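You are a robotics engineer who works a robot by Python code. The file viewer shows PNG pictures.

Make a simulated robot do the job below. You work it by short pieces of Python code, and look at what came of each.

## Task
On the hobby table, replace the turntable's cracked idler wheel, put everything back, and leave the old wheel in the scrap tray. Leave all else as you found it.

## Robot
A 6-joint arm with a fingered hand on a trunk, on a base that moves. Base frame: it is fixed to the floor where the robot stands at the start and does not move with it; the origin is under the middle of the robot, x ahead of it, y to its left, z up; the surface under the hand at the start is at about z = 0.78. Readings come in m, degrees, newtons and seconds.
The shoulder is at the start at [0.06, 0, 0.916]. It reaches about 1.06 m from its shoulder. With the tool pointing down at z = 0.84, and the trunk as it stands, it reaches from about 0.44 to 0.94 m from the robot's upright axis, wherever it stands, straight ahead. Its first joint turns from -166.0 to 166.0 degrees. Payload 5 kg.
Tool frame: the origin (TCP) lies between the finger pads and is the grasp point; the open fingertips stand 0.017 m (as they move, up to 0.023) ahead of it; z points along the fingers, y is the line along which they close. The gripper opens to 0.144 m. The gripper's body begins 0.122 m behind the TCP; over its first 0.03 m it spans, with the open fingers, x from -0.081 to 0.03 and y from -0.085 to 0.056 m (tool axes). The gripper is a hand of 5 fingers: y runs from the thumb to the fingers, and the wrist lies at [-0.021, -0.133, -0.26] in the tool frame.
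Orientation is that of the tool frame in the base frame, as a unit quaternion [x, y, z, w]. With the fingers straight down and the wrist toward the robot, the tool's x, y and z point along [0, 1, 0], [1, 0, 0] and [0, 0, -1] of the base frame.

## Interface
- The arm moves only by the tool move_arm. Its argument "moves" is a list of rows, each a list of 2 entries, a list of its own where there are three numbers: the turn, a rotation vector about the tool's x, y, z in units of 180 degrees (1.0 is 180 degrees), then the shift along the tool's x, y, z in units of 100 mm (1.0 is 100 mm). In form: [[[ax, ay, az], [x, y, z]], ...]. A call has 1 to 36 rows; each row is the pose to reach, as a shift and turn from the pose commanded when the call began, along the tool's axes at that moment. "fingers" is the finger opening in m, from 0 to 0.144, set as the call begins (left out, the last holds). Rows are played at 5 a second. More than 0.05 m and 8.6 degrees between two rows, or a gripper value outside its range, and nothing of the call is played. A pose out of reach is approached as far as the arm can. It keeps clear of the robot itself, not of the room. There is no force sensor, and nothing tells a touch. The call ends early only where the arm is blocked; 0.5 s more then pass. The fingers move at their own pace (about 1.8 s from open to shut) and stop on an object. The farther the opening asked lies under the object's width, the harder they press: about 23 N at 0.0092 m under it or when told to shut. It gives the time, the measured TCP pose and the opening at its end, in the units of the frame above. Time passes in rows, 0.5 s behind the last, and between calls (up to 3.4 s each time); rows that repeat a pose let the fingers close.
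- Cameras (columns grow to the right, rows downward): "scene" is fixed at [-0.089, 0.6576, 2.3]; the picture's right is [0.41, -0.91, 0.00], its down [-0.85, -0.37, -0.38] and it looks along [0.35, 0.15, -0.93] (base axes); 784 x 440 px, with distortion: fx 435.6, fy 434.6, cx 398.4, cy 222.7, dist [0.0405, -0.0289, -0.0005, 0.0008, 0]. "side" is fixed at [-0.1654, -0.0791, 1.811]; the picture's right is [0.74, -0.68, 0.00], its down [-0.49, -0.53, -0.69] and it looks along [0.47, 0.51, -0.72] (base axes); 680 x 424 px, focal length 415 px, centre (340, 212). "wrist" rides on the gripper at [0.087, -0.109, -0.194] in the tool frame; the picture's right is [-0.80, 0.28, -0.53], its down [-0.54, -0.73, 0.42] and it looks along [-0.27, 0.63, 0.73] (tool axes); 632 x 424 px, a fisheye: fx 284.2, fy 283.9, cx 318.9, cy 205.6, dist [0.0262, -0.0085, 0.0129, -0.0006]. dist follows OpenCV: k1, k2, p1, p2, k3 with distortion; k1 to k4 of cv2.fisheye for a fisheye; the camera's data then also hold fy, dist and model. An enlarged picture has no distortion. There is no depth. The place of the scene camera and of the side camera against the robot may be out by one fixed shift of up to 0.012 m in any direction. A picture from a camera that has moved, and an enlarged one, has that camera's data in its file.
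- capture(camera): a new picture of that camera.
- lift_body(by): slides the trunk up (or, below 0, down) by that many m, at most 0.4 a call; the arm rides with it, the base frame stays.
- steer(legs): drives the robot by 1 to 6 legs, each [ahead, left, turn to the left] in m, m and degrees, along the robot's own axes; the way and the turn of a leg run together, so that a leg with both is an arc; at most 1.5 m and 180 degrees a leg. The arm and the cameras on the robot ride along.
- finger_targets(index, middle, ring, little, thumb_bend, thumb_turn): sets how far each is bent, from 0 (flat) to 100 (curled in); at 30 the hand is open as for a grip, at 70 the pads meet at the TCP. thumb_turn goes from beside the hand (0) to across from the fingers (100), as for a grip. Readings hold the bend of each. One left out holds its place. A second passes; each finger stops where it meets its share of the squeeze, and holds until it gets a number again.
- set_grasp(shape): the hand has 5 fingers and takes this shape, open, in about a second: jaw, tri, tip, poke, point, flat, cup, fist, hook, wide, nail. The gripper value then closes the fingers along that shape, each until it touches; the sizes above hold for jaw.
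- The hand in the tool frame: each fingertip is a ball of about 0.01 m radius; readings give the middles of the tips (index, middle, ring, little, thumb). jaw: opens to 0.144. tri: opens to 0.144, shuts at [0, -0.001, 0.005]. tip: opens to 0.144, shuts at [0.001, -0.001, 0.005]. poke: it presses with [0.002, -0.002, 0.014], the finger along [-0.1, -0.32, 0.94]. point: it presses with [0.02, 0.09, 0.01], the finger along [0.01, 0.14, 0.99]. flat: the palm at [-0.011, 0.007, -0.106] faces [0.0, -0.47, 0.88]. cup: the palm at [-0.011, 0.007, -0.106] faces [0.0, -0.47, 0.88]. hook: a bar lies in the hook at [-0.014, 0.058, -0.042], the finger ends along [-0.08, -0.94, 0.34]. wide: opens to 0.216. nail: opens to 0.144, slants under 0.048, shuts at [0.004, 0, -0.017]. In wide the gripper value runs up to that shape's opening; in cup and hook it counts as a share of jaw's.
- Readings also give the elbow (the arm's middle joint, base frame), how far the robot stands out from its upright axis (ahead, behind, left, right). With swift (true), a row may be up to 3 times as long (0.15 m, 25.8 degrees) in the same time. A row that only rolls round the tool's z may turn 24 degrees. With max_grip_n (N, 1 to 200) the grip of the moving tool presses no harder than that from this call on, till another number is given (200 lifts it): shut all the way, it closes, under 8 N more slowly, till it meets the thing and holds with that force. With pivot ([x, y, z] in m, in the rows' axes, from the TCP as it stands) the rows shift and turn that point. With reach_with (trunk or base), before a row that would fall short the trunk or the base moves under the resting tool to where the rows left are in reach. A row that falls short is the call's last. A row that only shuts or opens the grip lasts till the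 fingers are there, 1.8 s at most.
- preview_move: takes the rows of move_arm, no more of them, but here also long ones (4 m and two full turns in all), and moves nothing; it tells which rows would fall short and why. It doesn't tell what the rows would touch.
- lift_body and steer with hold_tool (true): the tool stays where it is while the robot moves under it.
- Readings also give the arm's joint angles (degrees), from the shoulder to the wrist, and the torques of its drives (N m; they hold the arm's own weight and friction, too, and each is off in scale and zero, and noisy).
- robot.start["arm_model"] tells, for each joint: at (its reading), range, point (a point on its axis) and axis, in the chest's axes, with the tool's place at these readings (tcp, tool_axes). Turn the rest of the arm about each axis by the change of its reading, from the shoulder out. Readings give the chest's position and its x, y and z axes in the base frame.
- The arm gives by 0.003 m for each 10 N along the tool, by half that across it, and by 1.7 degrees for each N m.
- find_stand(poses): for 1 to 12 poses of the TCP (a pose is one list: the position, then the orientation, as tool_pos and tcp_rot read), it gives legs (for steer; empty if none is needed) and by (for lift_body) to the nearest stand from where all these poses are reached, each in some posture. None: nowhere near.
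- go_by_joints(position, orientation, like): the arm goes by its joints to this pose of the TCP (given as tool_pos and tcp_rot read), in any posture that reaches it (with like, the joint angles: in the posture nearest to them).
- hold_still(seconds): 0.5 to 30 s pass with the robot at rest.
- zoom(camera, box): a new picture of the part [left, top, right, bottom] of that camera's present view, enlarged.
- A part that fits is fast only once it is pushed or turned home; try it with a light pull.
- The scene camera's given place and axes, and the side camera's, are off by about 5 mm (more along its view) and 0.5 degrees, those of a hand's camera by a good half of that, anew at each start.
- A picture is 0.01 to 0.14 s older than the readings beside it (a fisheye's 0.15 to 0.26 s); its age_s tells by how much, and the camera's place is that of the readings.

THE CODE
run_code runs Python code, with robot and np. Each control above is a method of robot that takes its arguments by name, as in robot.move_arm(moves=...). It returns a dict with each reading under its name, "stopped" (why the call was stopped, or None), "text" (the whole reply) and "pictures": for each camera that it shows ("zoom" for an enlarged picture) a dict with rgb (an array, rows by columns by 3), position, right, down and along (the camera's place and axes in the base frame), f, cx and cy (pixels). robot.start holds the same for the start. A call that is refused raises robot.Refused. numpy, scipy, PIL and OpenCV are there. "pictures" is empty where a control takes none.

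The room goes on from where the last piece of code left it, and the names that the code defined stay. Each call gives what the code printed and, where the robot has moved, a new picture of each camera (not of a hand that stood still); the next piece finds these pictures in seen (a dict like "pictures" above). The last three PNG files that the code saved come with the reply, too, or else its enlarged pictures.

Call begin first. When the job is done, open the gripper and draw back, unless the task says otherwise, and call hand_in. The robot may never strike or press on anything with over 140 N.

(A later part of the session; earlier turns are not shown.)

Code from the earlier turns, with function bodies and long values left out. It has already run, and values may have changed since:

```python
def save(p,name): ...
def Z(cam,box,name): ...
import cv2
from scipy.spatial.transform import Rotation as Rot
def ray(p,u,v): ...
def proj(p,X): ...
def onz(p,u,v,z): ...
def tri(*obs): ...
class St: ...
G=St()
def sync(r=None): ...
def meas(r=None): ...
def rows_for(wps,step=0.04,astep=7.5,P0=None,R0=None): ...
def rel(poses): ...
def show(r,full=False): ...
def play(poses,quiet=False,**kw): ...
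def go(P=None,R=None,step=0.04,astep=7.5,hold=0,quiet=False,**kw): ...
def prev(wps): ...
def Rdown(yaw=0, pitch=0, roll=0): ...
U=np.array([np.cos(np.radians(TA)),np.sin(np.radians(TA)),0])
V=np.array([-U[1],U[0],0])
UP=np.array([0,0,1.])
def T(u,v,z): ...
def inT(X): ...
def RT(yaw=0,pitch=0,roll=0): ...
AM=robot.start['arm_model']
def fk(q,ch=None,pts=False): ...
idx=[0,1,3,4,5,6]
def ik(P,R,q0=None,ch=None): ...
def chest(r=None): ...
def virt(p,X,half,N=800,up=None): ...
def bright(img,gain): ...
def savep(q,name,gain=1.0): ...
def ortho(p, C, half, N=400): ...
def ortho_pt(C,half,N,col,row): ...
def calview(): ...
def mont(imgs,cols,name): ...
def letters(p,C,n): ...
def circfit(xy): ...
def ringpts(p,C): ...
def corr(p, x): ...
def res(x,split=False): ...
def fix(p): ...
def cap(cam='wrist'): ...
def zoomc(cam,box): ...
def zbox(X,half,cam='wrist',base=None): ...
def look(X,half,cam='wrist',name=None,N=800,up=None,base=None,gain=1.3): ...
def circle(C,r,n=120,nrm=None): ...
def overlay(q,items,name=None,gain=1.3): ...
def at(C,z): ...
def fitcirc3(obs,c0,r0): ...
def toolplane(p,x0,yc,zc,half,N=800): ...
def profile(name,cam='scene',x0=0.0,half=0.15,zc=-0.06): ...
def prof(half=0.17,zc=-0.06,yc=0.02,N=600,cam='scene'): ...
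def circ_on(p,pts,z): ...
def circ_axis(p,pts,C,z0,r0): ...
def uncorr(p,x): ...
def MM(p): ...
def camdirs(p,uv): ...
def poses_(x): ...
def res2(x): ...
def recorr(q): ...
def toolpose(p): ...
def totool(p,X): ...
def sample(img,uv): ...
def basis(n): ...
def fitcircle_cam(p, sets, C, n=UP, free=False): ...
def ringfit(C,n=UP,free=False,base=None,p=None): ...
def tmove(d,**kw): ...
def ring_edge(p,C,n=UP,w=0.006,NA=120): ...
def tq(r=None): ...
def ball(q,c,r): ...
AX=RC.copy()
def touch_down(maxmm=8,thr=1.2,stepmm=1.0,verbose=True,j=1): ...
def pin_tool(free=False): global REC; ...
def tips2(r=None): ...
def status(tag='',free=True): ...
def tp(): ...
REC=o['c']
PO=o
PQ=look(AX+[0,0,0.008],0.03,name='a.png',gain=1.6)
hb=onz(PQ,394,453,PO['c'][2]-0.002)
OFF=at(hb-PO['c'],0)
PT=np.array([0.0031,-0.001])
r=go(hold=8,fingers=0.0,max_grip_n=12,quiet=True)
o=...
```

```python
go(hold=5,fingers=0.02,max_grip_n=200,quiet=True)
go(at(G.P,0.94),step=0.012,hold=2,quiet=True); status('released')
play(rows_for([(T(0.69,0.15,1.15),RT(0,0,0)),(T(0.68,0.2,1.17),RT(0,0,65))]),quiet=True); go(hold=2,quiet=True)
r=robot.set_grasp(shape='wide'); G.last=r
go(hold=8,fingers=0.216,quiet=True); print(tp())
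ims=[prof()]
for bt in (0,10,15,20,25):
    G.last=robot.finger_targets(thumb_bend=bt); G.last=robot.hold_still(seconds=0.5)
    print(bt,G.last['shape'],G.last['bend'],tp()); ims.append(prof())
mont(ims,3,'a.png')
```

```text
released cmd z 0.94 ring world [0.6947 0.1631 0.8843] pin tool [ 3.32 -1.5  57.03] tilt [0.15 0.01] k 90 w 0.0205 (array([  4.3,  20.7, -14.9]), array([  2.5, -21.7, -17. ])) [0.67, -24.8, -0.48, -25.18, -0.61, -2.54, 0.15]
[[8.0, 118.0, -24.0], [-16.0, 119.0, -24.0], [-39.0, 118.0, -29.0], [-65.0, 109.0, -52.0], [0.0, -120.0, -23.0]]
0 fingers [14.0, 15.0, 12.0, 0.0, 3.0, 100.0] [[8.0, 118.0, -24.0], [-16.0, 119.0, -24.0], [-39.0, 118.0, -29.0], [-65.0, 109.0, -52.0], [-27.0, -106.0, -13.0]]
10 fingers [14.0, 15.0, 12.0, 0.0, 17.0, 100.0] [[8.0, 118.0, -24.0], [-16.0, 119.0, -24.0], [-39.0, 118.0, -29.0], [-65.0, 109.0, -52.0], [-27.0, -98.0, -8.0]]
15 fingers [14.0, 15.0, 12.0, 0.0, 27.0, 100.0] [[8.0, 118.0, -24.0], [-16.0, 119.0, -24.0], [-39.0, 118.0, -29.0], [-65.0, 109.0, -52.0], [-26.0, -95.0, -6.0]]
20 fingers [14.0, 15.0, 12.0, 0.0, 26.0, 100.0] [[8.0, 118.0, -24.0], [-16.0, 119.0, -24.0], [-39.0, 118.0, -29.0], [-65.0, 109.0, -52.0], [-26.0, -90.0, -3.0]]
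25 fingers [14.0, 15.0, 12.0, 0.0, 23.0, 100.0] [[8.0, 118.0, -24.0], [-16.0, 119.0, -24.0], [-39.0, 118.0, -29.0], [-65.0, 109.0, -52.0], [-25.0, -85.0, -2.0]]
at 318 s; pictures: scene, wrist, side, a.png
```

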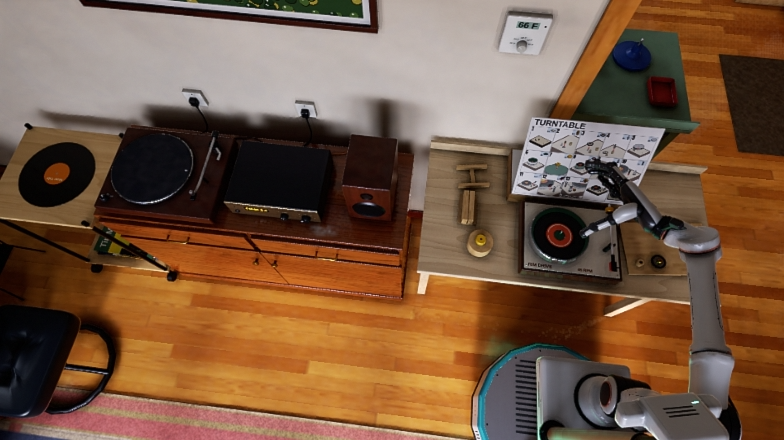

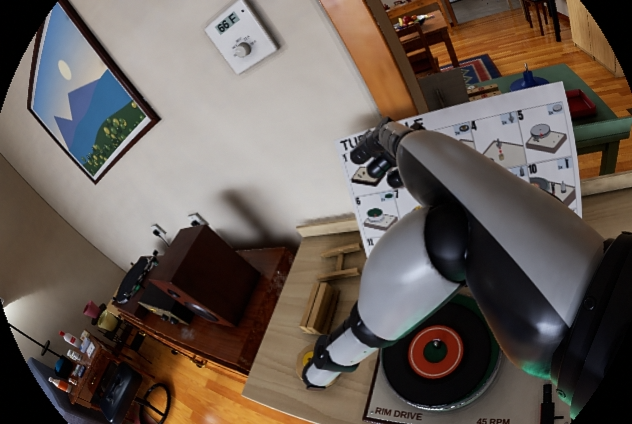

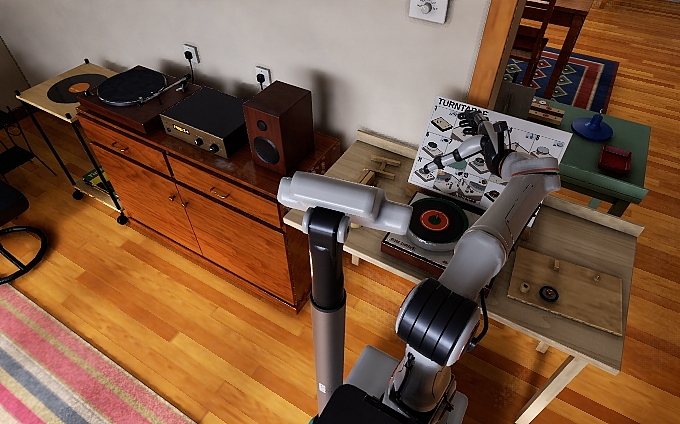

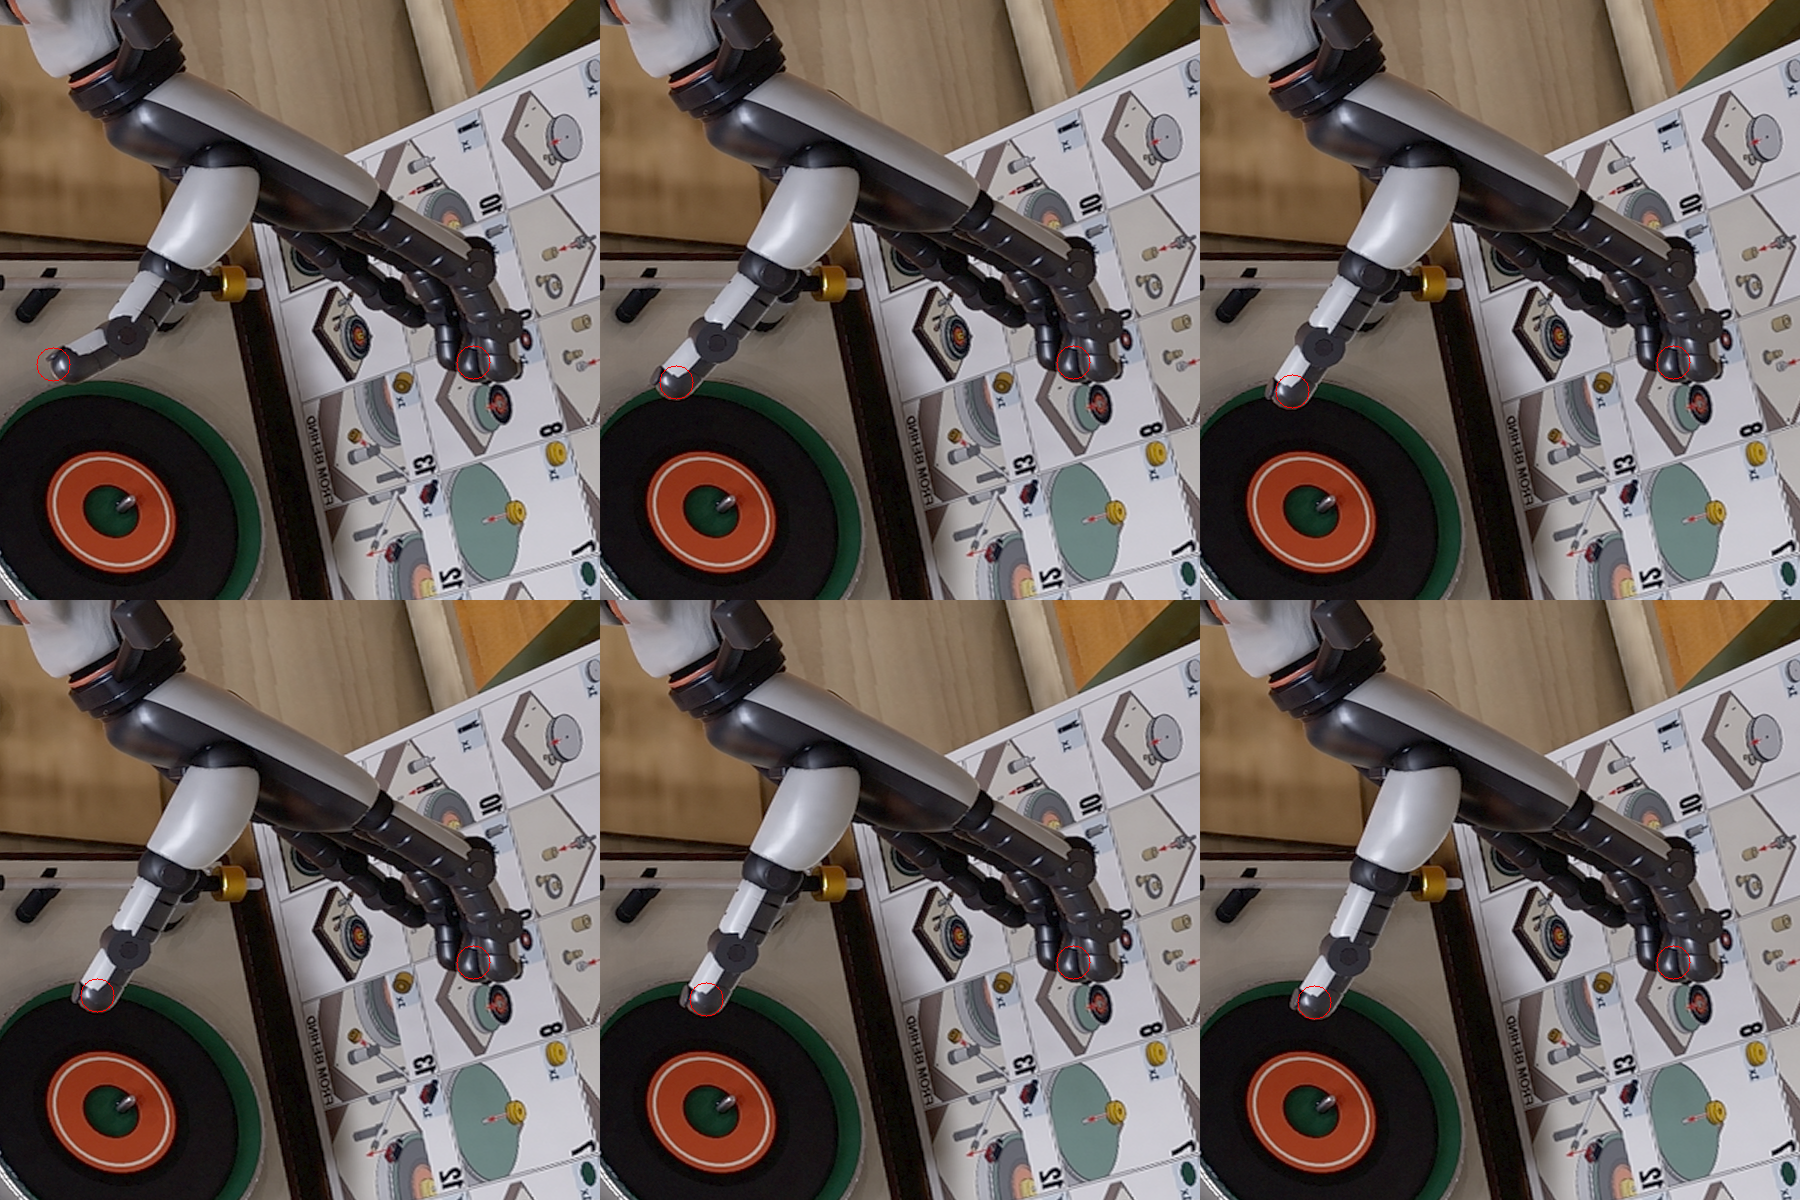

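```python
r=robot.set_grasp(shape='wide'); G.last=r
go(hold=3,fingers=0.216,quiet=True); print(tp())
RG=RT(0,5.7,0)
def pose_for(C,ctool,R): return np.array(C)-R.apply(ctool)
CTOOL=np.array([-0.002,0.0058,-0.0235])   # spindle axis at record-top height, in the tool frame, for the descent
P_=pose_for(AX,CTOOL,RG); print(inT(P_))
for t in G.last['fingertips']: print(inT(P_+RG.apply(t)-AX)*1000)
play(rows_for([(T(0.69,0.15,1.15),RT(0,0,0)),(P_+UP*0.04,RG)]),quiet=True); go(hold=3,quiet=True)
o=status('hover')
PO=o; PQ=look(AX+[0,0,0.008],0.03,name='a.png',gain=1.6)
```

```text
[[8.0, 118.0, -24.0], [-16.0, 119.0, -24.0], [-39.0, 118.0, -29.0], [-65.0, 112.0, -56.0], [-0.0, -120.0, -24.0]]
[0.6961 0.1616 0.8605]
[111.5455  10.5    -10.1288]
[112.2522 -14.1    -11.1038]
[112.4701 -36.9     -5.8997]
[108.7038 -63.3     21.8114]
[-124.969     1.6      12.5741]
hover cmd z 0.9005 ring world [0.6943 0.162  0.8823] pin tool [-3.72  8.28 17.19] tilt [ 0.11 -0.18] k 120 w 0.2159 (array([  8.5, 117.8, -24.5]), array([  -0.4, -119.8,  -23.6])) [0.88, -27.73, -0.73, -24.68, -0.67, -2.52, 0.18]
at 324 s; pictures: scene, wrist, side, a.png
```

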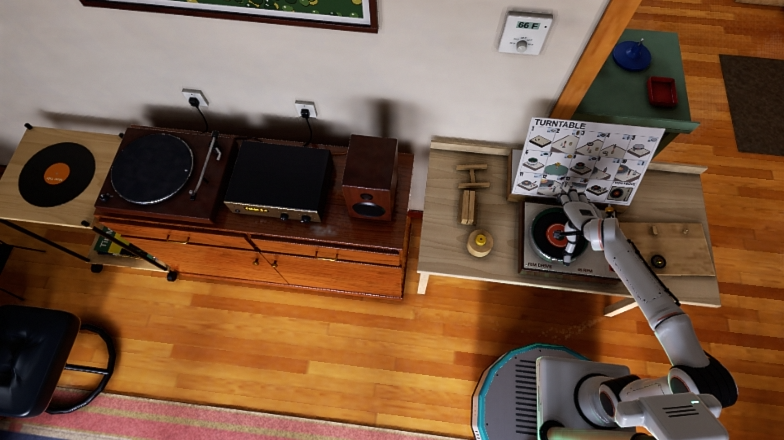

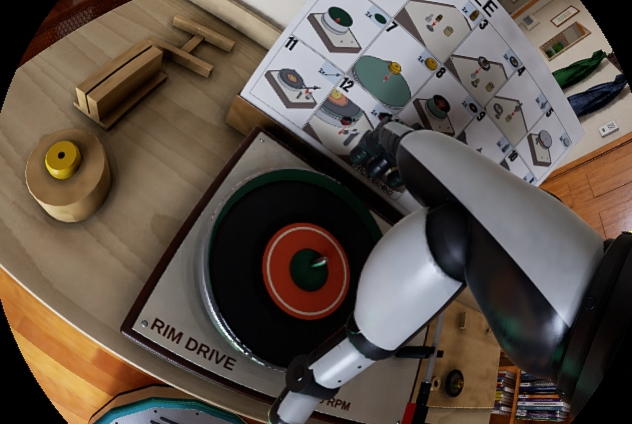

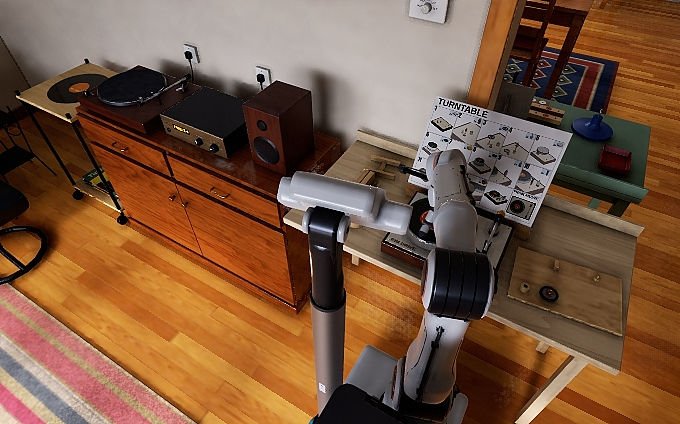

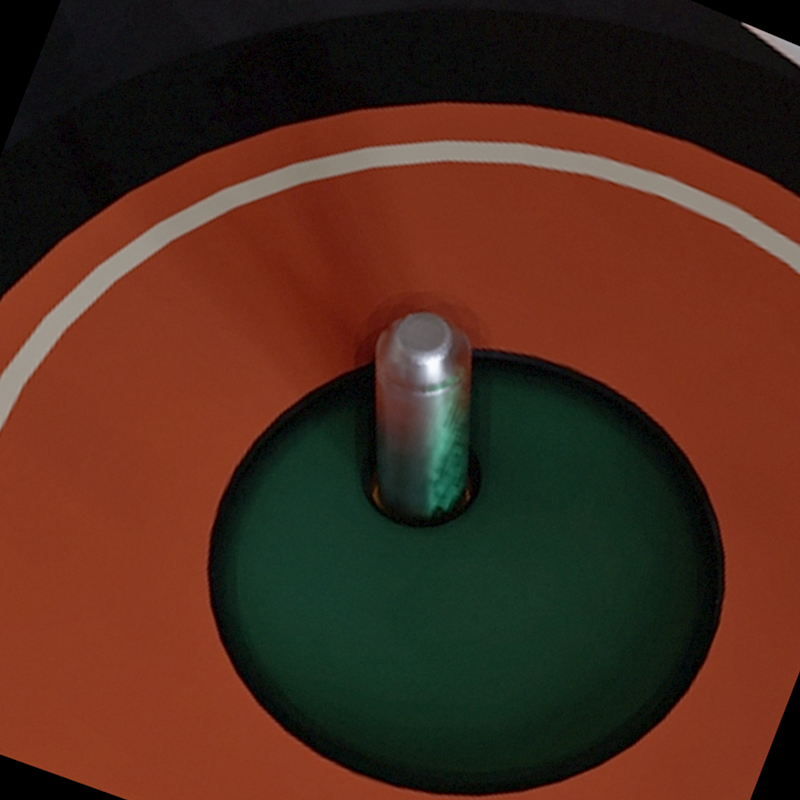

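```python
hb=onz(PQ,422,477,PO['c'][2]-0.002); OFF=at(hb-PO['c'],0); print('pin-ring',inT(OFF)*1000)
o=pin_tool(); tmove(o['pin']-CTOOL-RG.inv().apply(-UP*0.015),step=0.01,hold=2,quiet=True)
o=status('mid'); tmove(o['pin']-CTOOL,step=0.005,hold=3,quiet=True)
o=status('down'); TQ0=np.array(G.last['joint torques'])
G.last=robot.finger_targets(thumb_bend=0,thumb_turn=100); G.last=robot.hold_still(seconds=0.5); o=status('thumb0'); print(tp())
def rimviews(a='a.png'):
    P,R=meas(); t=P+R.apply(G.last['fingertips'])
    ims=[bright(look(t[4]+UP*0.005,0.035,N=600)['rgb'],1.6),bright(look((t[0]+t[1])/2,0.04,N=600)['rgb'],1.8)]
    mont(ims,2,a)
rimviews()
```

```text
pin-ring [ 8.6565 -3.6129  0.    ]
mid cmd z 0.8747 ring world [0.6939 0.1625 0.8834] pin tool [-1.26  7.41 -9.15] tilt [-0.02 -0.07] k 111 w 0.2159 (array([  8.5, 117.8, -24.5]), array([  -0.4, -119.8,  -23.6])) [0.38, -28.12, -0.66, -24.09, -0.72, -2.58, 0.25]
down cmd z 0.8603 ring world [0.6954 0.1626 0.8846] pin tool [ -1.63   5.86 -24.66] tilt [ 0.08 -0.04] k 94 w 0.2159 (array([  8.5, 117.8, -24.5]), array([  -0.4, -119.8,  -23.6])) [0.86, -28.05, -0.4, -24.15, -0.64, -2.5, 0.21]
thumb0 cmd z 0.8603 ring world [0.6954 0.1625 0.8844] pin tool [ -1.72   5.87 -24.34] tilt [ 0.06 -0.04] k 78 w 0.2092 (array([  8.5, 117.8, -24.5]), array([   3.7, -105.4,   -7.4])) [0.97, -28.1, -0.73, -24.04, -0.61, -2.49, 0.21]
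[[8.0, 118.0, -24.0], [-16.0, 119.0, -24.0], [-39.0, 118.0, -29.0], [-65.0, 112.0, -56.0], [4.0, -105.0, -7.0]]
at 329 s; pictures: scene, wrist, side, a.png
```

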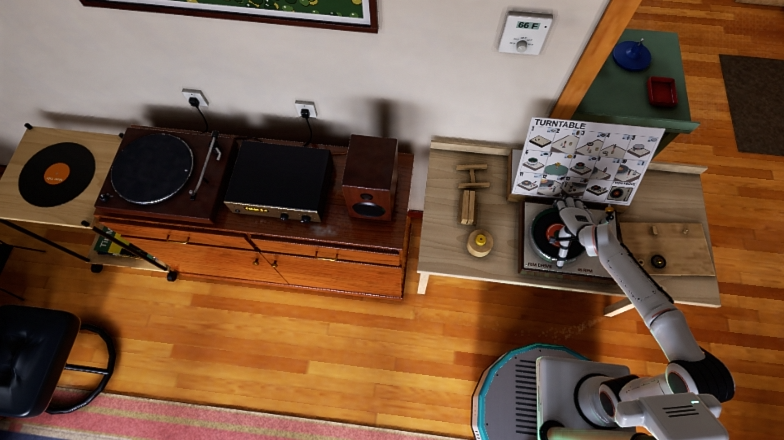

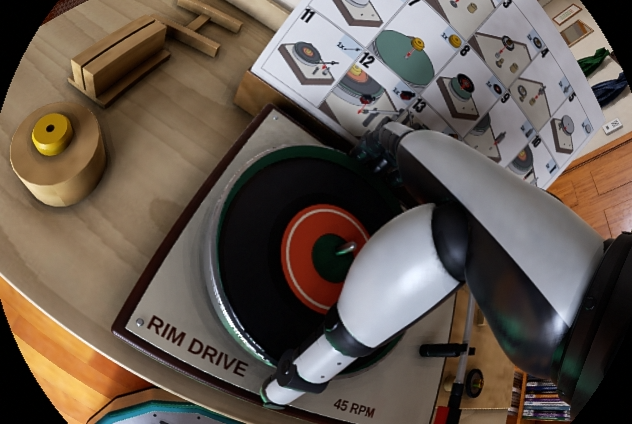

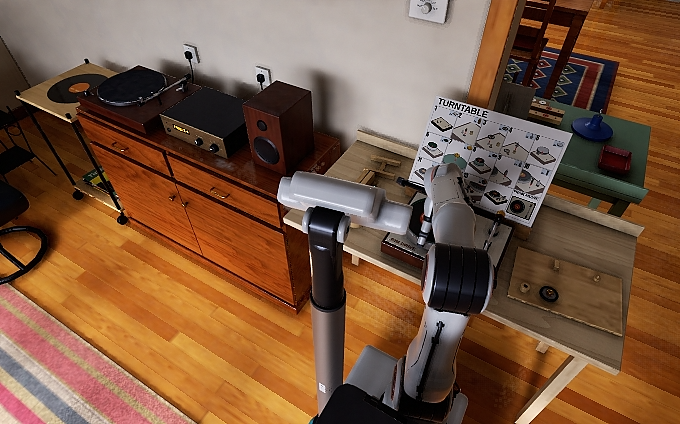

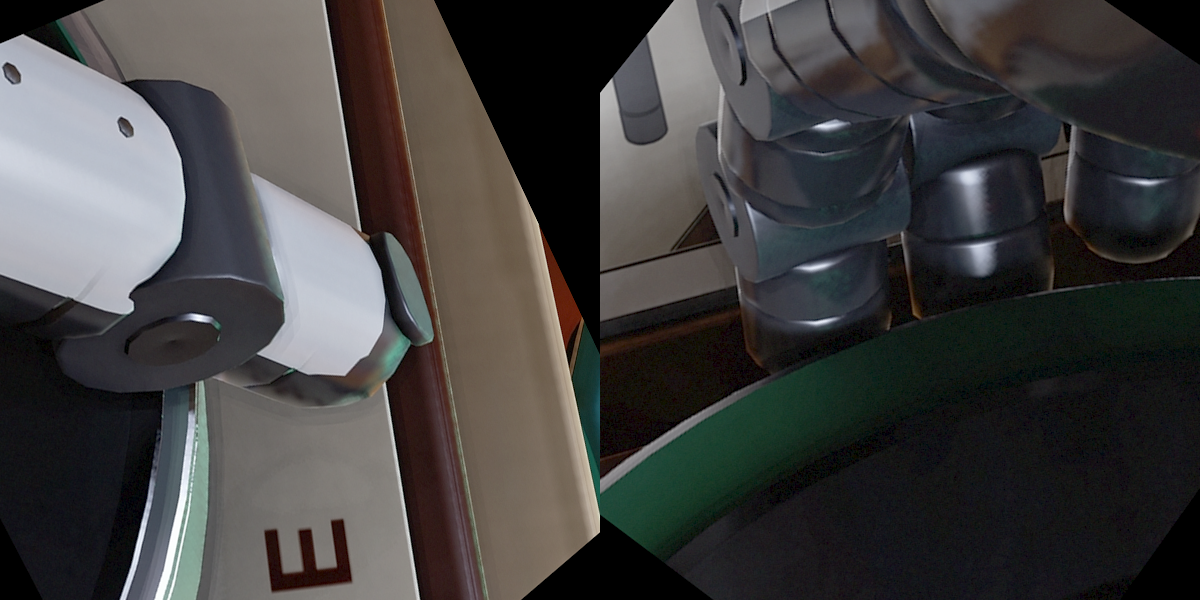

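```python
def jac(q,ch,X):
    c,C=ch; Rm=np.eye(3);t=np.zeros(3);J=[]
    for i in range(7):
        a=np.array(AM['axis'][i]);p=np.array(AM['point'][i])
        if np.linalg.norm(a)<0.5: continue
        aw=C@Rm@a; pw=c+C@(Rm@p+t); J.append(np.r_[np.cross(aw,X-pw),aw])
        Ri=Rot.from_rotvec(a/np.linalg.norm(a)*np.radians(q[i]-AM['at'][i])).as_matrix()
        t=Rm@(p-Ri@p)+t; Rm=Rm@Ri
    return np.array(J)
SIG=np.array([0.3,0.35,0.3,0.1,0.08,0.04])
def force(TQ0,X=None):
    # force that the hand exerts on the world, table axes
    r=G.last; X=meas()[0] if X is None else X
    J=jac(r['joint angles'],chest(),X); d=(np.array(r['joint torques'])-TQ0)[idx]
    F_=np.linalg.lstsq(J[:,:3]/SIG[:,None],d/SIG,rcond=None)[0]
    return inT(F_).round(1)
TQ0=(TQ0+np.array(G.last['joint torques']))/2
for i in range(3):
    go(G.P-U*0.0015,hold=2,quiet=True); o=status('back%d'%i); print('   F',force(TQ0,AX))
G.last=robot.finger_targets(thumb_bend=45); G.last=robot.hold_still(seconds=0.5); o=status('thumb'); print(tp(),G.last['bend'],'F',force(TQ0,AX))
rimviews()
```

```text
back0 cmd z 0.8603 ring world [0.6949 0.163  0.8843] pin tool [ -1.51   7.24 -23.5 ] tilt [ 0.08 -0.09] k 79 w 0.2098 (array([  8.5, 117.8, -24.5]), array([   3.7, -105.4,   -7.4])) [1.01, -27.5, -0.45, -24.29, -0.63, -2.35, 0.2]
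   F [-0.2 -0.2 -0.3]
back1 cmd z 0.8603 ring world [0.6961 0.1623 0.8842] pin tool [ -1.38   7.94 -23.88] tilt [ 0.02 -0.06] k 79 w 0.2104 (array([  7.9, 117.7, -26.3]), array([   3.7, -105.4,   -7.4])) [0.6, -27.29, -0.38, -23.71, -0.55, -2.13, 0.16]
   F [-1.3 -0.  -0.7]
back2 cmd z 0.8603 ring world [0.6943 0.1628 0.8835] pin tool [ -1.94   8.89 -23.85] tilt [-0.14 -0.04] k 78 w 0.2109 (array([  9. , 119.4, -25.6]), array([   3.7, -105.4,   -7.4])) [0.18, -27.04, -0.44, -23.33, -0.41, -1.8, 0.14]
   F [-3.   0.2 -0.7]
thumb cmd z 0.8603 ring world [0.696  0.1631 0.8843] pin tool [ -0.9   12.29 -23.1 ] tilt [-1.31  0.11] k 81 w 0.2024 (array([  8.3, 119.7, -26.8]), array([  3.7, -95.7,  -2.6])) [0.07, -25.5, -0.66, -23.2, -0.49, -2.73, 0.26]
[[8.0, 120.0, -27.0], [-17.0, 121.0, -24.0], [-39.0, 118.0, -29.0], [-65.0, 112.0, -56.0], [4.0, -96.0, -3.0]] [12.0, 14.0, 12.0, 0.0, 23.0, 96.0] F [ 3.   2.1 -4.7]
at 332 s; pictures: scene, wrist, side, a.png
```

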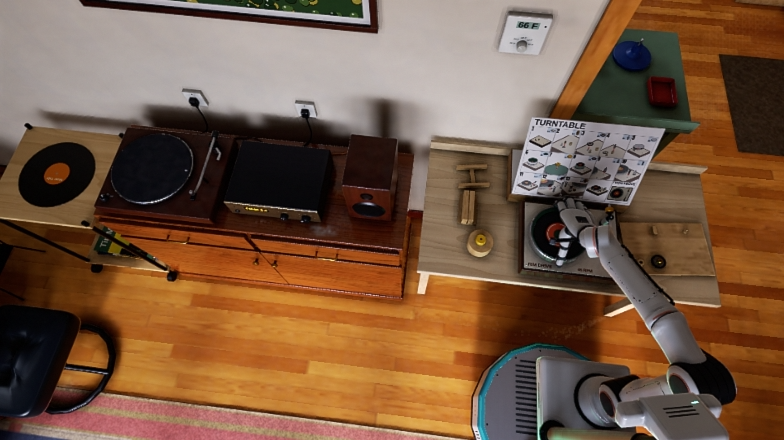

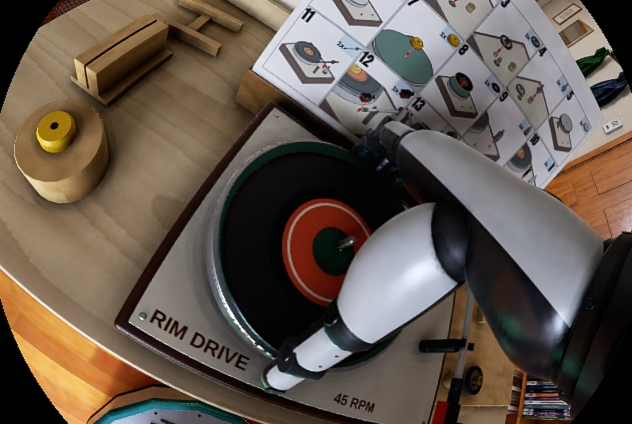

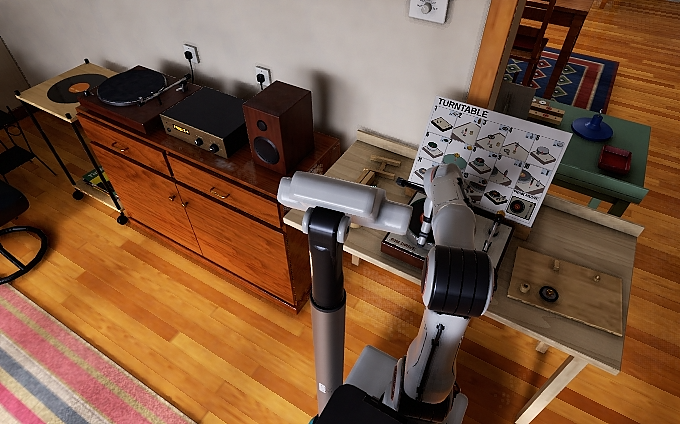

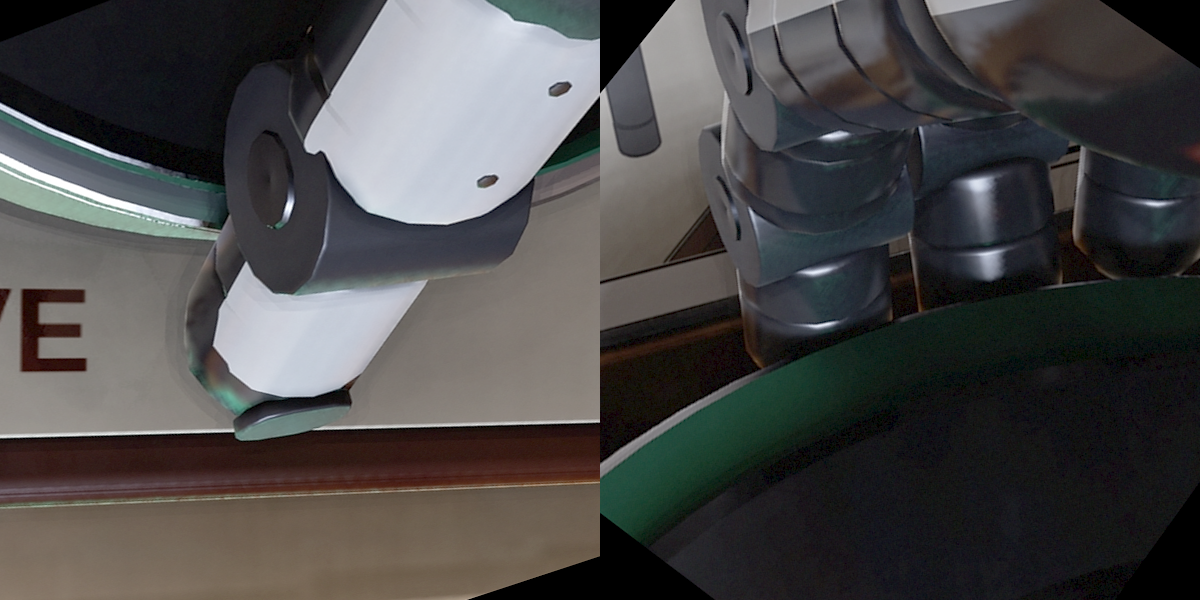

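```python
go(G.P-U*0.0015-V*0.0005,hold=3,quiet=True); o=status('bal'); print('   F',force(TQ0,AX),tp())
for i in range(4):
    go(G.P+UP*0.002,hold=1,quiet=True); o=status('up%d'%i); print('   F',force(TQ0,AX),tp())
rimviews()
```

```text
bal cmd z 0.8603 ring world [0.6959 0.163  0.8842] pin tool [ -0.7   12.61 -22.92] tilt [-1.38  0.07] k 81 w 0.2023 (array([  8.3, 119.7, -26.8]), array([  5.7, -96.1,  -3.1])) [0.07, -25.39, -0.43, -22.57, -0.46, -2.26, 0.2]
   F [ 0.8  1.4 -4.5] [[8.0, 120.0, -27.0], [-17.0, 121.0, -24.0], [-39.0, 118.0, -29.0], [-65.0, 112.0, -56.0], [6.0, -96.0, -3.0]]
up0 cmd z 0.8623 ring world [0.6956 0.1629 0.8848] pin tool [ -0.65  12.49 -23.09] tilt [-1.33  0.1 ] k 81 w 0.2026 (array([  8.3, 119.7, -26.8]), array([  5.7, -96.1,  -3.1])) [0.44, -26.55, -0.6, -23.52, -0.56, -2.51, 0.22]
   F [ 1.2  0.9 -2.6] [[8.0, 120.0, -27.0], [-17.0, 121.0, -24.0], [-39.0, 118.0, -29.0], [-65.0, 112.0, -56.0], [6.0, -96.0, -3.0]]
up1 cmd z 0.8643 ring world [0.6965 0.1626 0.8857] pin tool [ -0.44  12.72 -22.61] tilt [-1.4   0.09] k 81 w 0.2013 (array([  8.3, 119.7, -26.8]), array([  5.3, -94.9,  -1. ])) [0.35, -26.94, -0.33, -23.83, -0.57, -2.3, 0.18]
   F [-0.2  0.5 -1.3] [[8.0, 120.0, -27.0], [-17.0, 121.0, -24.0], [-39.0, 118.0, -29.0], [-65.0, 112.0, -56.0], [5.0, -95.0, -1.0]]
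up2 cmd z 0.8663 ring world [0.6962 0.1647 0.8842] pin tool [ -0.94  12.57 -18.61] tilt [-3.44 -0.23] k 83 w 0.1984 (array([  9.8, 120.1, -26.6]), array([ -0.6, -92.3,  -1.4])) [2.83, -26.82, -0.34, -23.01, -1.31, -2.07, 0.1]
   F [ 0.3 -3.8 -1.9] [[10.0, 120.0, -27.0], [-17.0, 121.0, -24.0], [-39.0, 118.0, -29.0], [-65.0, 112.0, -56.0], [-1.0, -92.0, -1.0]]
up3 cmd z 0.8683 ring world [0.6948 0.1623 0.8848] pin tool [ -2.98  12.86 -16.82] tilt [-3.53 -0.05] k 83 w 0.1961 (array([  7.7, 120.3, -25.6]), array([ -2. , -89.5,  -0.1])) [2.68, -26.56, -0.57, -23.32, -0.93, -2.14, 0.12]
   F [ 0.3 -2.5 -2.1] [[8.0, 120.0, -26.0], [-17.0, 121.0, -24.0], [-39.0, 118.0, -29.0], [-65.0, 112.0, -56.0], [-2.0, -90.0, -0.0]]
at 336 s; pictures: scene, wrist, side, a.png
```

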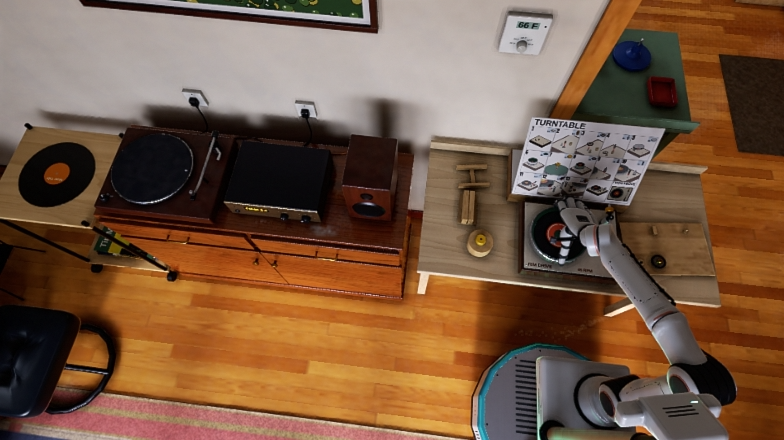

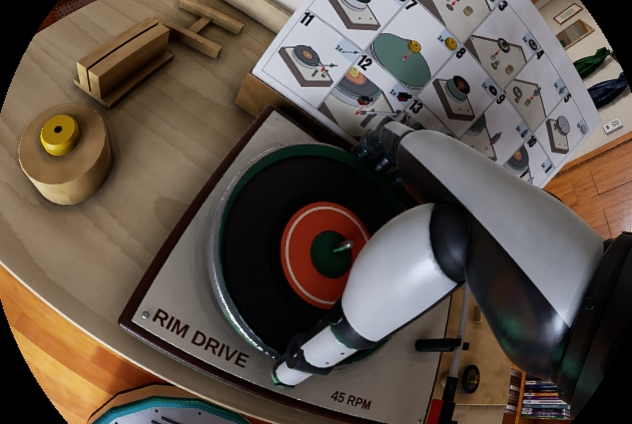

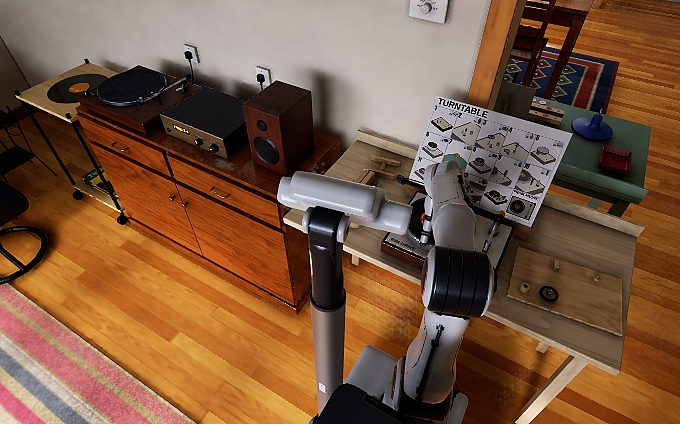

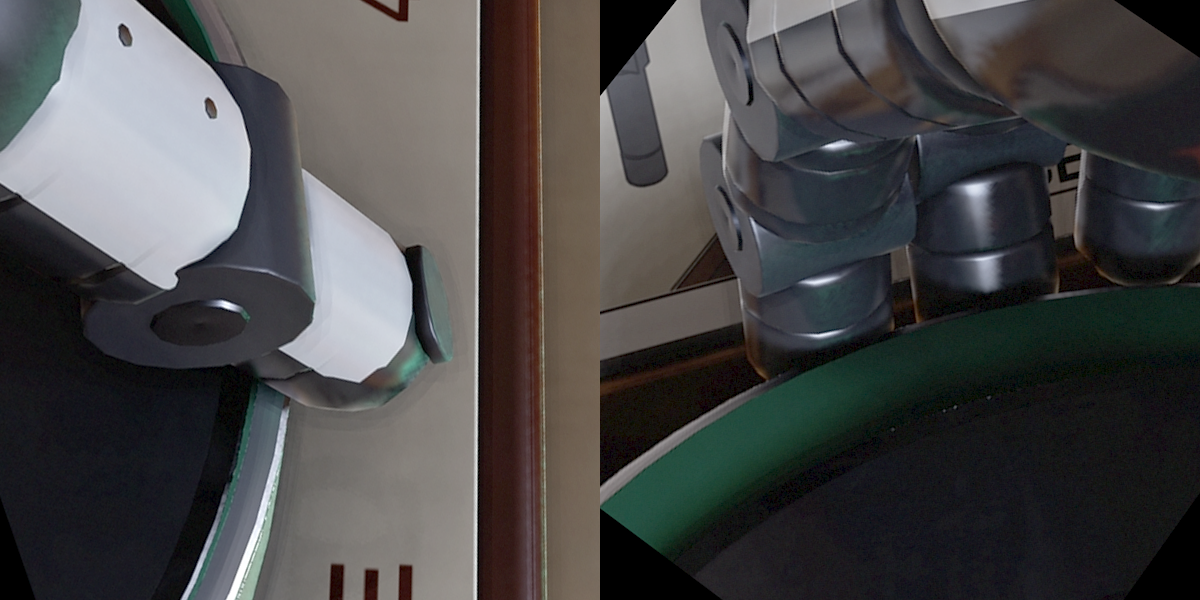

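```python
G.last=robot.finger_targets(thumb_bend=0); 
go(at(G.P,0.8603)+U*0.005,step=0.003,hold=2,quiet=True); o=status('rest'); print(force(TQ0,AX),tp())
# fingers well clear of the far wall, thumb about 25 deg, deeper
go(G.P+U*0.002,hold=1,quiet=True)
go(G.P-UP*0.004,step=0.002,hold=2,quiet=True); o=status('deep'); print(force(TQ0,AX),tp())
```

```text
rest cmd z 0.8603 ring world [0.6973 0.1626 0.8845] pin tool [ -1.3    7.46 -24.23] tilt [0.   0.01] k 86 w 0.2164 (array([  8.2, 119.8, -27.1]), array([  -6.8, -110.4,  -11.5])) [0.62, -28.63, -0.56, -23.98, -0.73, -2.62, 0.24]
[0.2 0.1 0.4] [[8.0, 120.0, -27.0], [-17.0, 121.0, -24.0], [-39.0, 118.0, -29.0], [-65.0, 112.0, -56.0], [-7.0, -110.0, -12.0]]
deep cmd z 0.8563 ring world [0.6974 0.1627 0.8843] pin tool [ -1.34   6.16 -27.78] tilt [-0.01 -0.06] k 83 w 0.2164 (array([  8.2, 119.8, -27.1]), array([  -6.8, -110.4,  -11.5])) [1.12, -27.83, -0.8, -24.54, -0.54, -2.37, 0.16]
[-0.5 -0.2  0.3] [[8.0, 120.0, -27.0], [-17.0, 121.0, -24.0], [-39.0, 118.0, -29.0], [-65.0, 112.0, -56.0], [-7.0, -110.0, -12.0]]
at 339 s; pictures: scene, wrist, side, 706_zoom.png, 710_zoom.png
```

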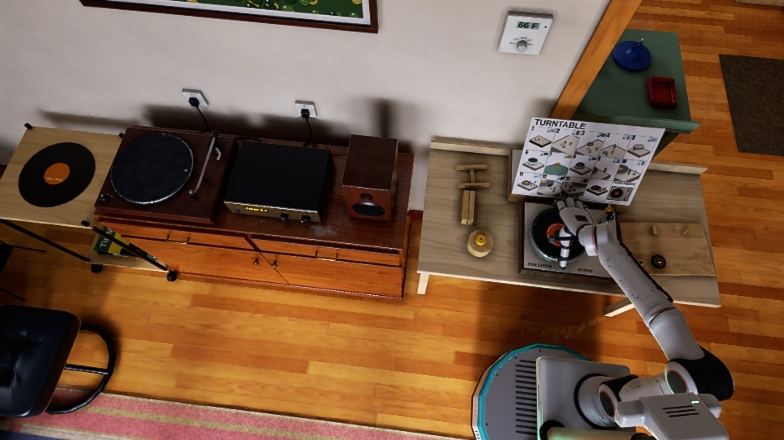

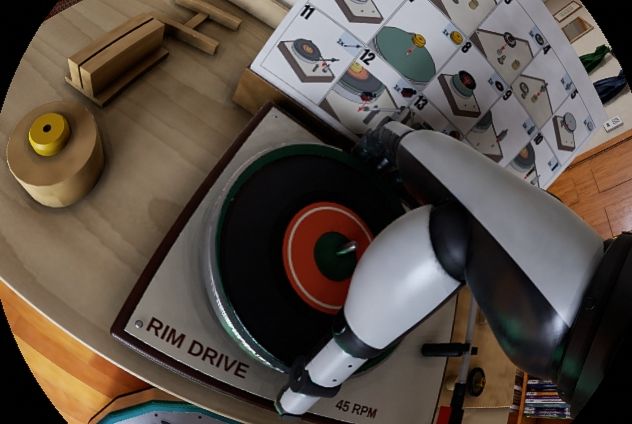

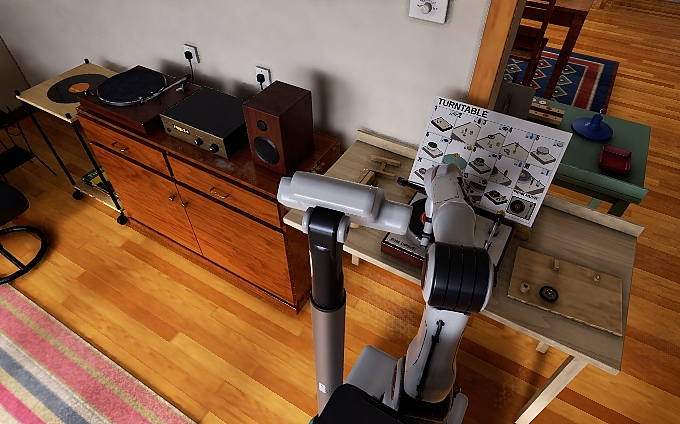

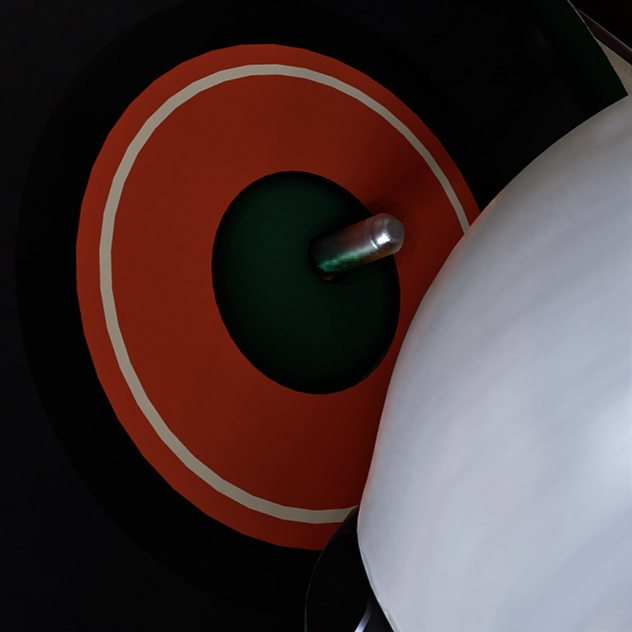

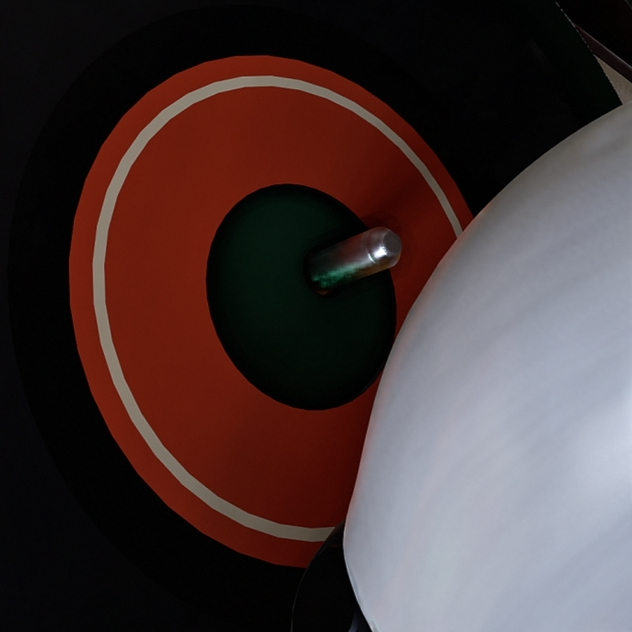

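```python
go(G.P+UP*0.06,step=0.015,quiet=True)
r=robot.set_grasp(shape='tip'); G.last=r
go(at(AX,0.95)-V*0.03,RT(),fingers=0.02,hold=6,quiet=True)
def mat_edge(p,C,n=UP,NA=180):
    # outer edge of the green mat; C = mat top centre
    a,b,n=basis(n); t=np.linspace(0,2*np.pi,NA,endpoint=False); rs=np.linspace(0.089,0.102,131)
    dirs=np.cos(t)[:,None]*a+np.sin(t)[:,None]*b
    X=np.array(C)+rs[None,:,None]*dirs[:,None,:]
    uv=proj(p,X.reshape(-1,3)).reshape(NA,-1,2); S=sample(p['rgb'],uv); top=[];bot=[]
    for k in range(NA):
        s=cv2.GaussianBlur(S[k][None],(0,0),1.5)[0]; gr=(s[:,1]-s[:,0])/(s[:,1]+s[:,0]+4)
        ok=np.nonzero((gr>0.33)&(s[:,1]>9))[0]
        if len(ok)<12 or ok[-1]>118: continue
        i=ok[-1]
        if s[i+8].min()<18 or abs(gr[i+8])>0.15: continue
        rch=s[:,0]; th=(rch[max(i-8,0)]+rch[i+8])/2; j=max(i-8,0)+int(np.argmax(rch[max(i-8,0):i+9]>th))
        facing=(np.array(p['position'])-X[k,60])@dirs[k]>0
        (bot if facing else top).append(uv[k,j])
    return np.array(top),np.array(bot)
def pin_offset(name='a.png'):
    global REC,PO,PQ
    PO=ringfit(REC); REC=PO['c']; PQ=look(AX+[0,0,0.006],0.03,name=name,gain=1.6)
    # mat hole: dark ring round the pin -> use pin top by template: brightest grey blob
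    return PO
REC=T(0.6974,0.1627,0.8835); pin_offset(); print(inT(REC))
```

```text
[0.6968 0.1625 0.8833]
at 344 s; pictures: scene, wrist, side, a.png
```

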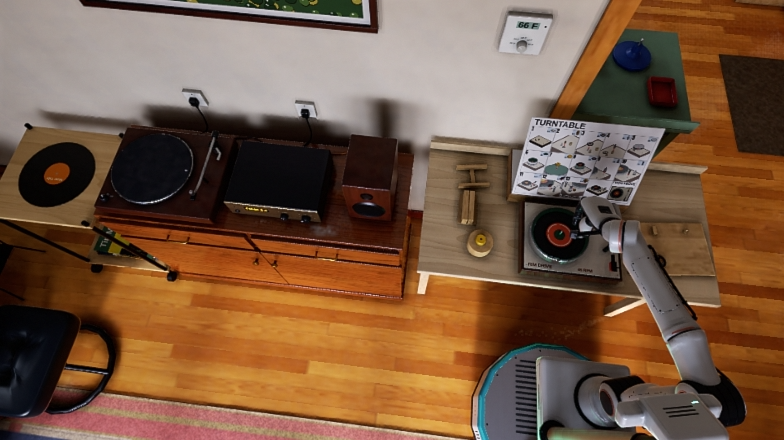

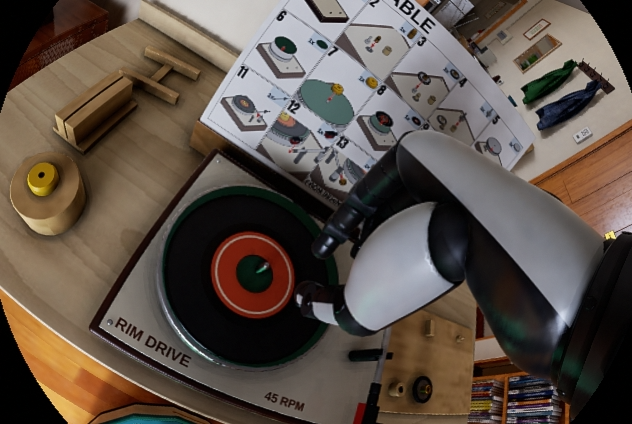

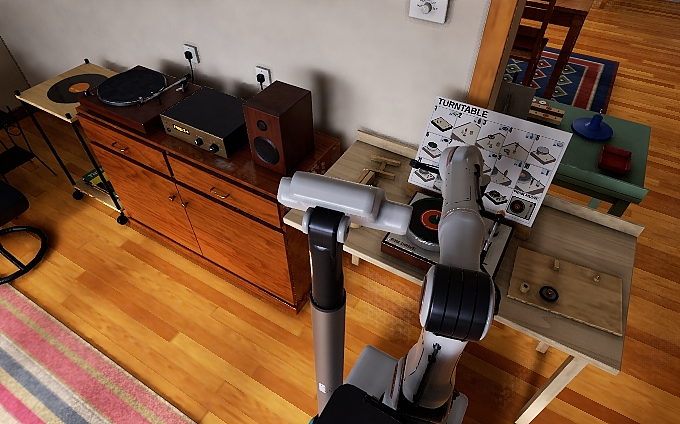

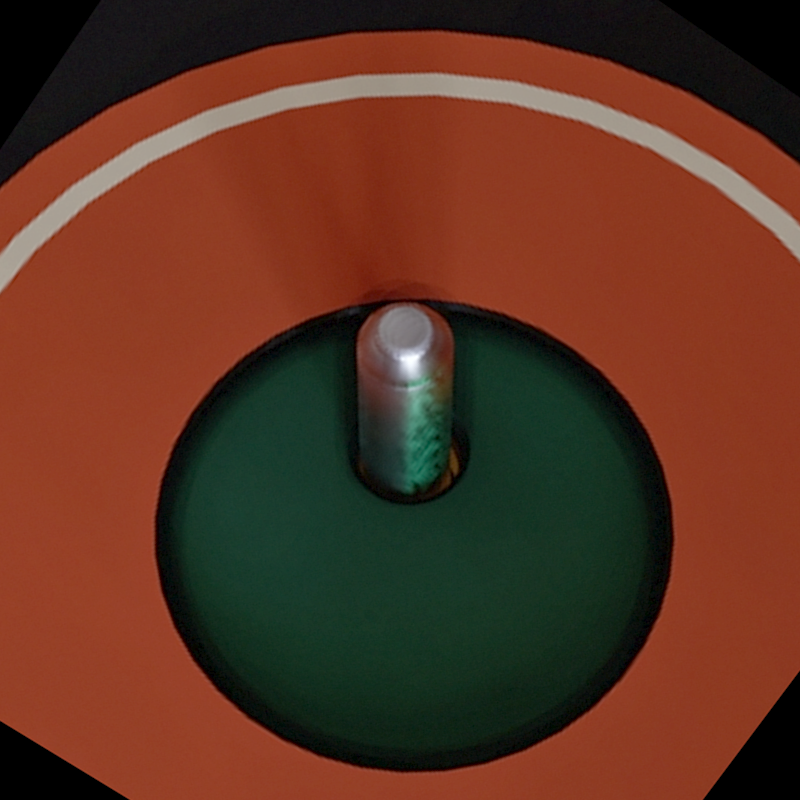

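```python
def setoff(u,v):
    global OFF
    OFF=at(onz(PQ,u,v,PO['c'][2]+0.018)-PO['c'],0); print('pin-ring mm',inT(OFF)*1000)
setoff(405,326)
d=OFF/np.linalg.norm(OFF); yaw=np.degrees(np.arctan2(d@V,d@U)); print(yaw)
Rp=RT(yaw); ringc=AX-OFF
edge=ringc-d*0.0875
Pp=pose_for(edge-d*0.010,[0.0005,0.02,0.0142],Rp)
prev([(Pp+UP*0.04,Rp),(Pp,Rp)])
```

```text
pin-ring mm [ 7.2161 -3.2373  0.    ]
-24.162106859906434
every row is in reach
fingertips at the last pose, as now bent (base frame): [[0.52, 0.375, 0.893], [0.496, 0.364, 0.965], [0.488, 0.342, 0.977], [0.484, 0.326, 0.986], [0.479, 0.379, 0.894]]
at 344 s; pictures: scene, wrist, side
```

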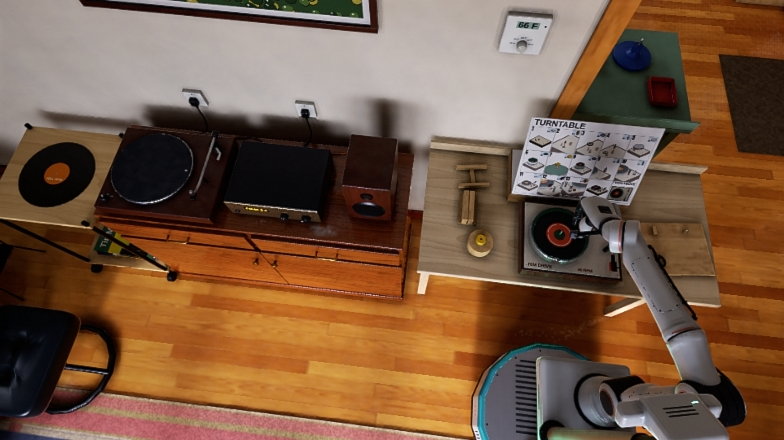

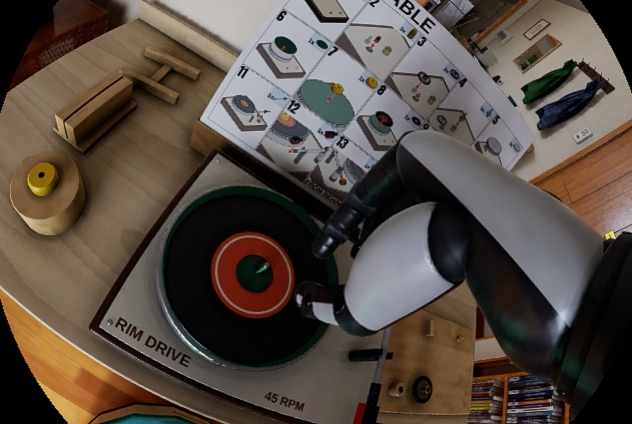

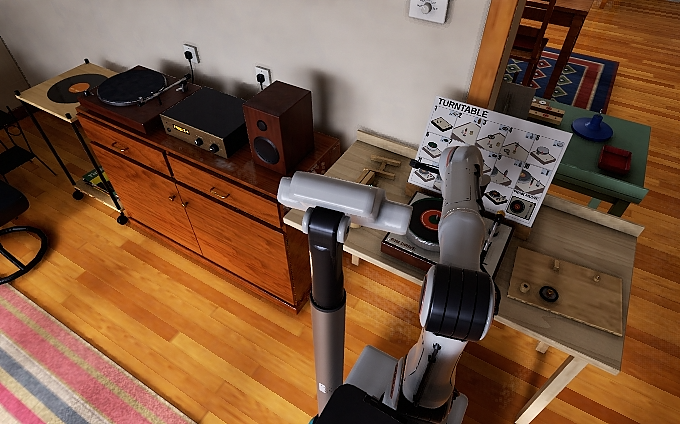

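```python
play(rows_for([(Pp+UP*0.045,Rp),(Pp+UP*0.005,Rp,0.012)]),quiet=True); go(hold=2,quiet=True)
o=ringfit(REC); print(o['tool']*1000,o['k'],inT(o['c']))
tmove(o['tool']-[0.0005,0.02+0.0975,0.0141],hold=3,quiet=True); TQ0=np.array(G.last['joint torques'])
o=ringfit(REC); print(o['tool']*1000,o['k'],inT(o['c']))
for i in range(3):
    tmove([0,0.002,0],step=0.001,hold=1,quiet=True); o=ringfit(o['c']); print(o['tool']*1000,o['k'],inT(o['c']),force(TQ0))
REC=o['c']
P,R=meas(); q=look(P+R.apply([0,0.025,0.012]),0.03,name='b.png',gain=1.8)
pin_offset()
```

```text
[ -0.0171 116.371   19.8062] 78 [0.6979 0.1616 0.8835]
[ -0.138  118.1743  14.5245] 78 [0.6968 0.161  0.8829]
[  0.3045 116.7145  14.5597] 78 [0.6971 0.1625 0.8822] [ 0.9 -0.  -1. ]
[  0.8453 113.6367  13.0527] 77 [0.6979 0.1631 0.8837] [ 0.2 -0.3 -0.1]
[  0.2777 112.7329  13.8188] 76 [0.6971 0.1619 0.8843] [-0.3  0.2  0.8]
at 350 s; pictures: scene, wrist, side, b.png, a.png
```

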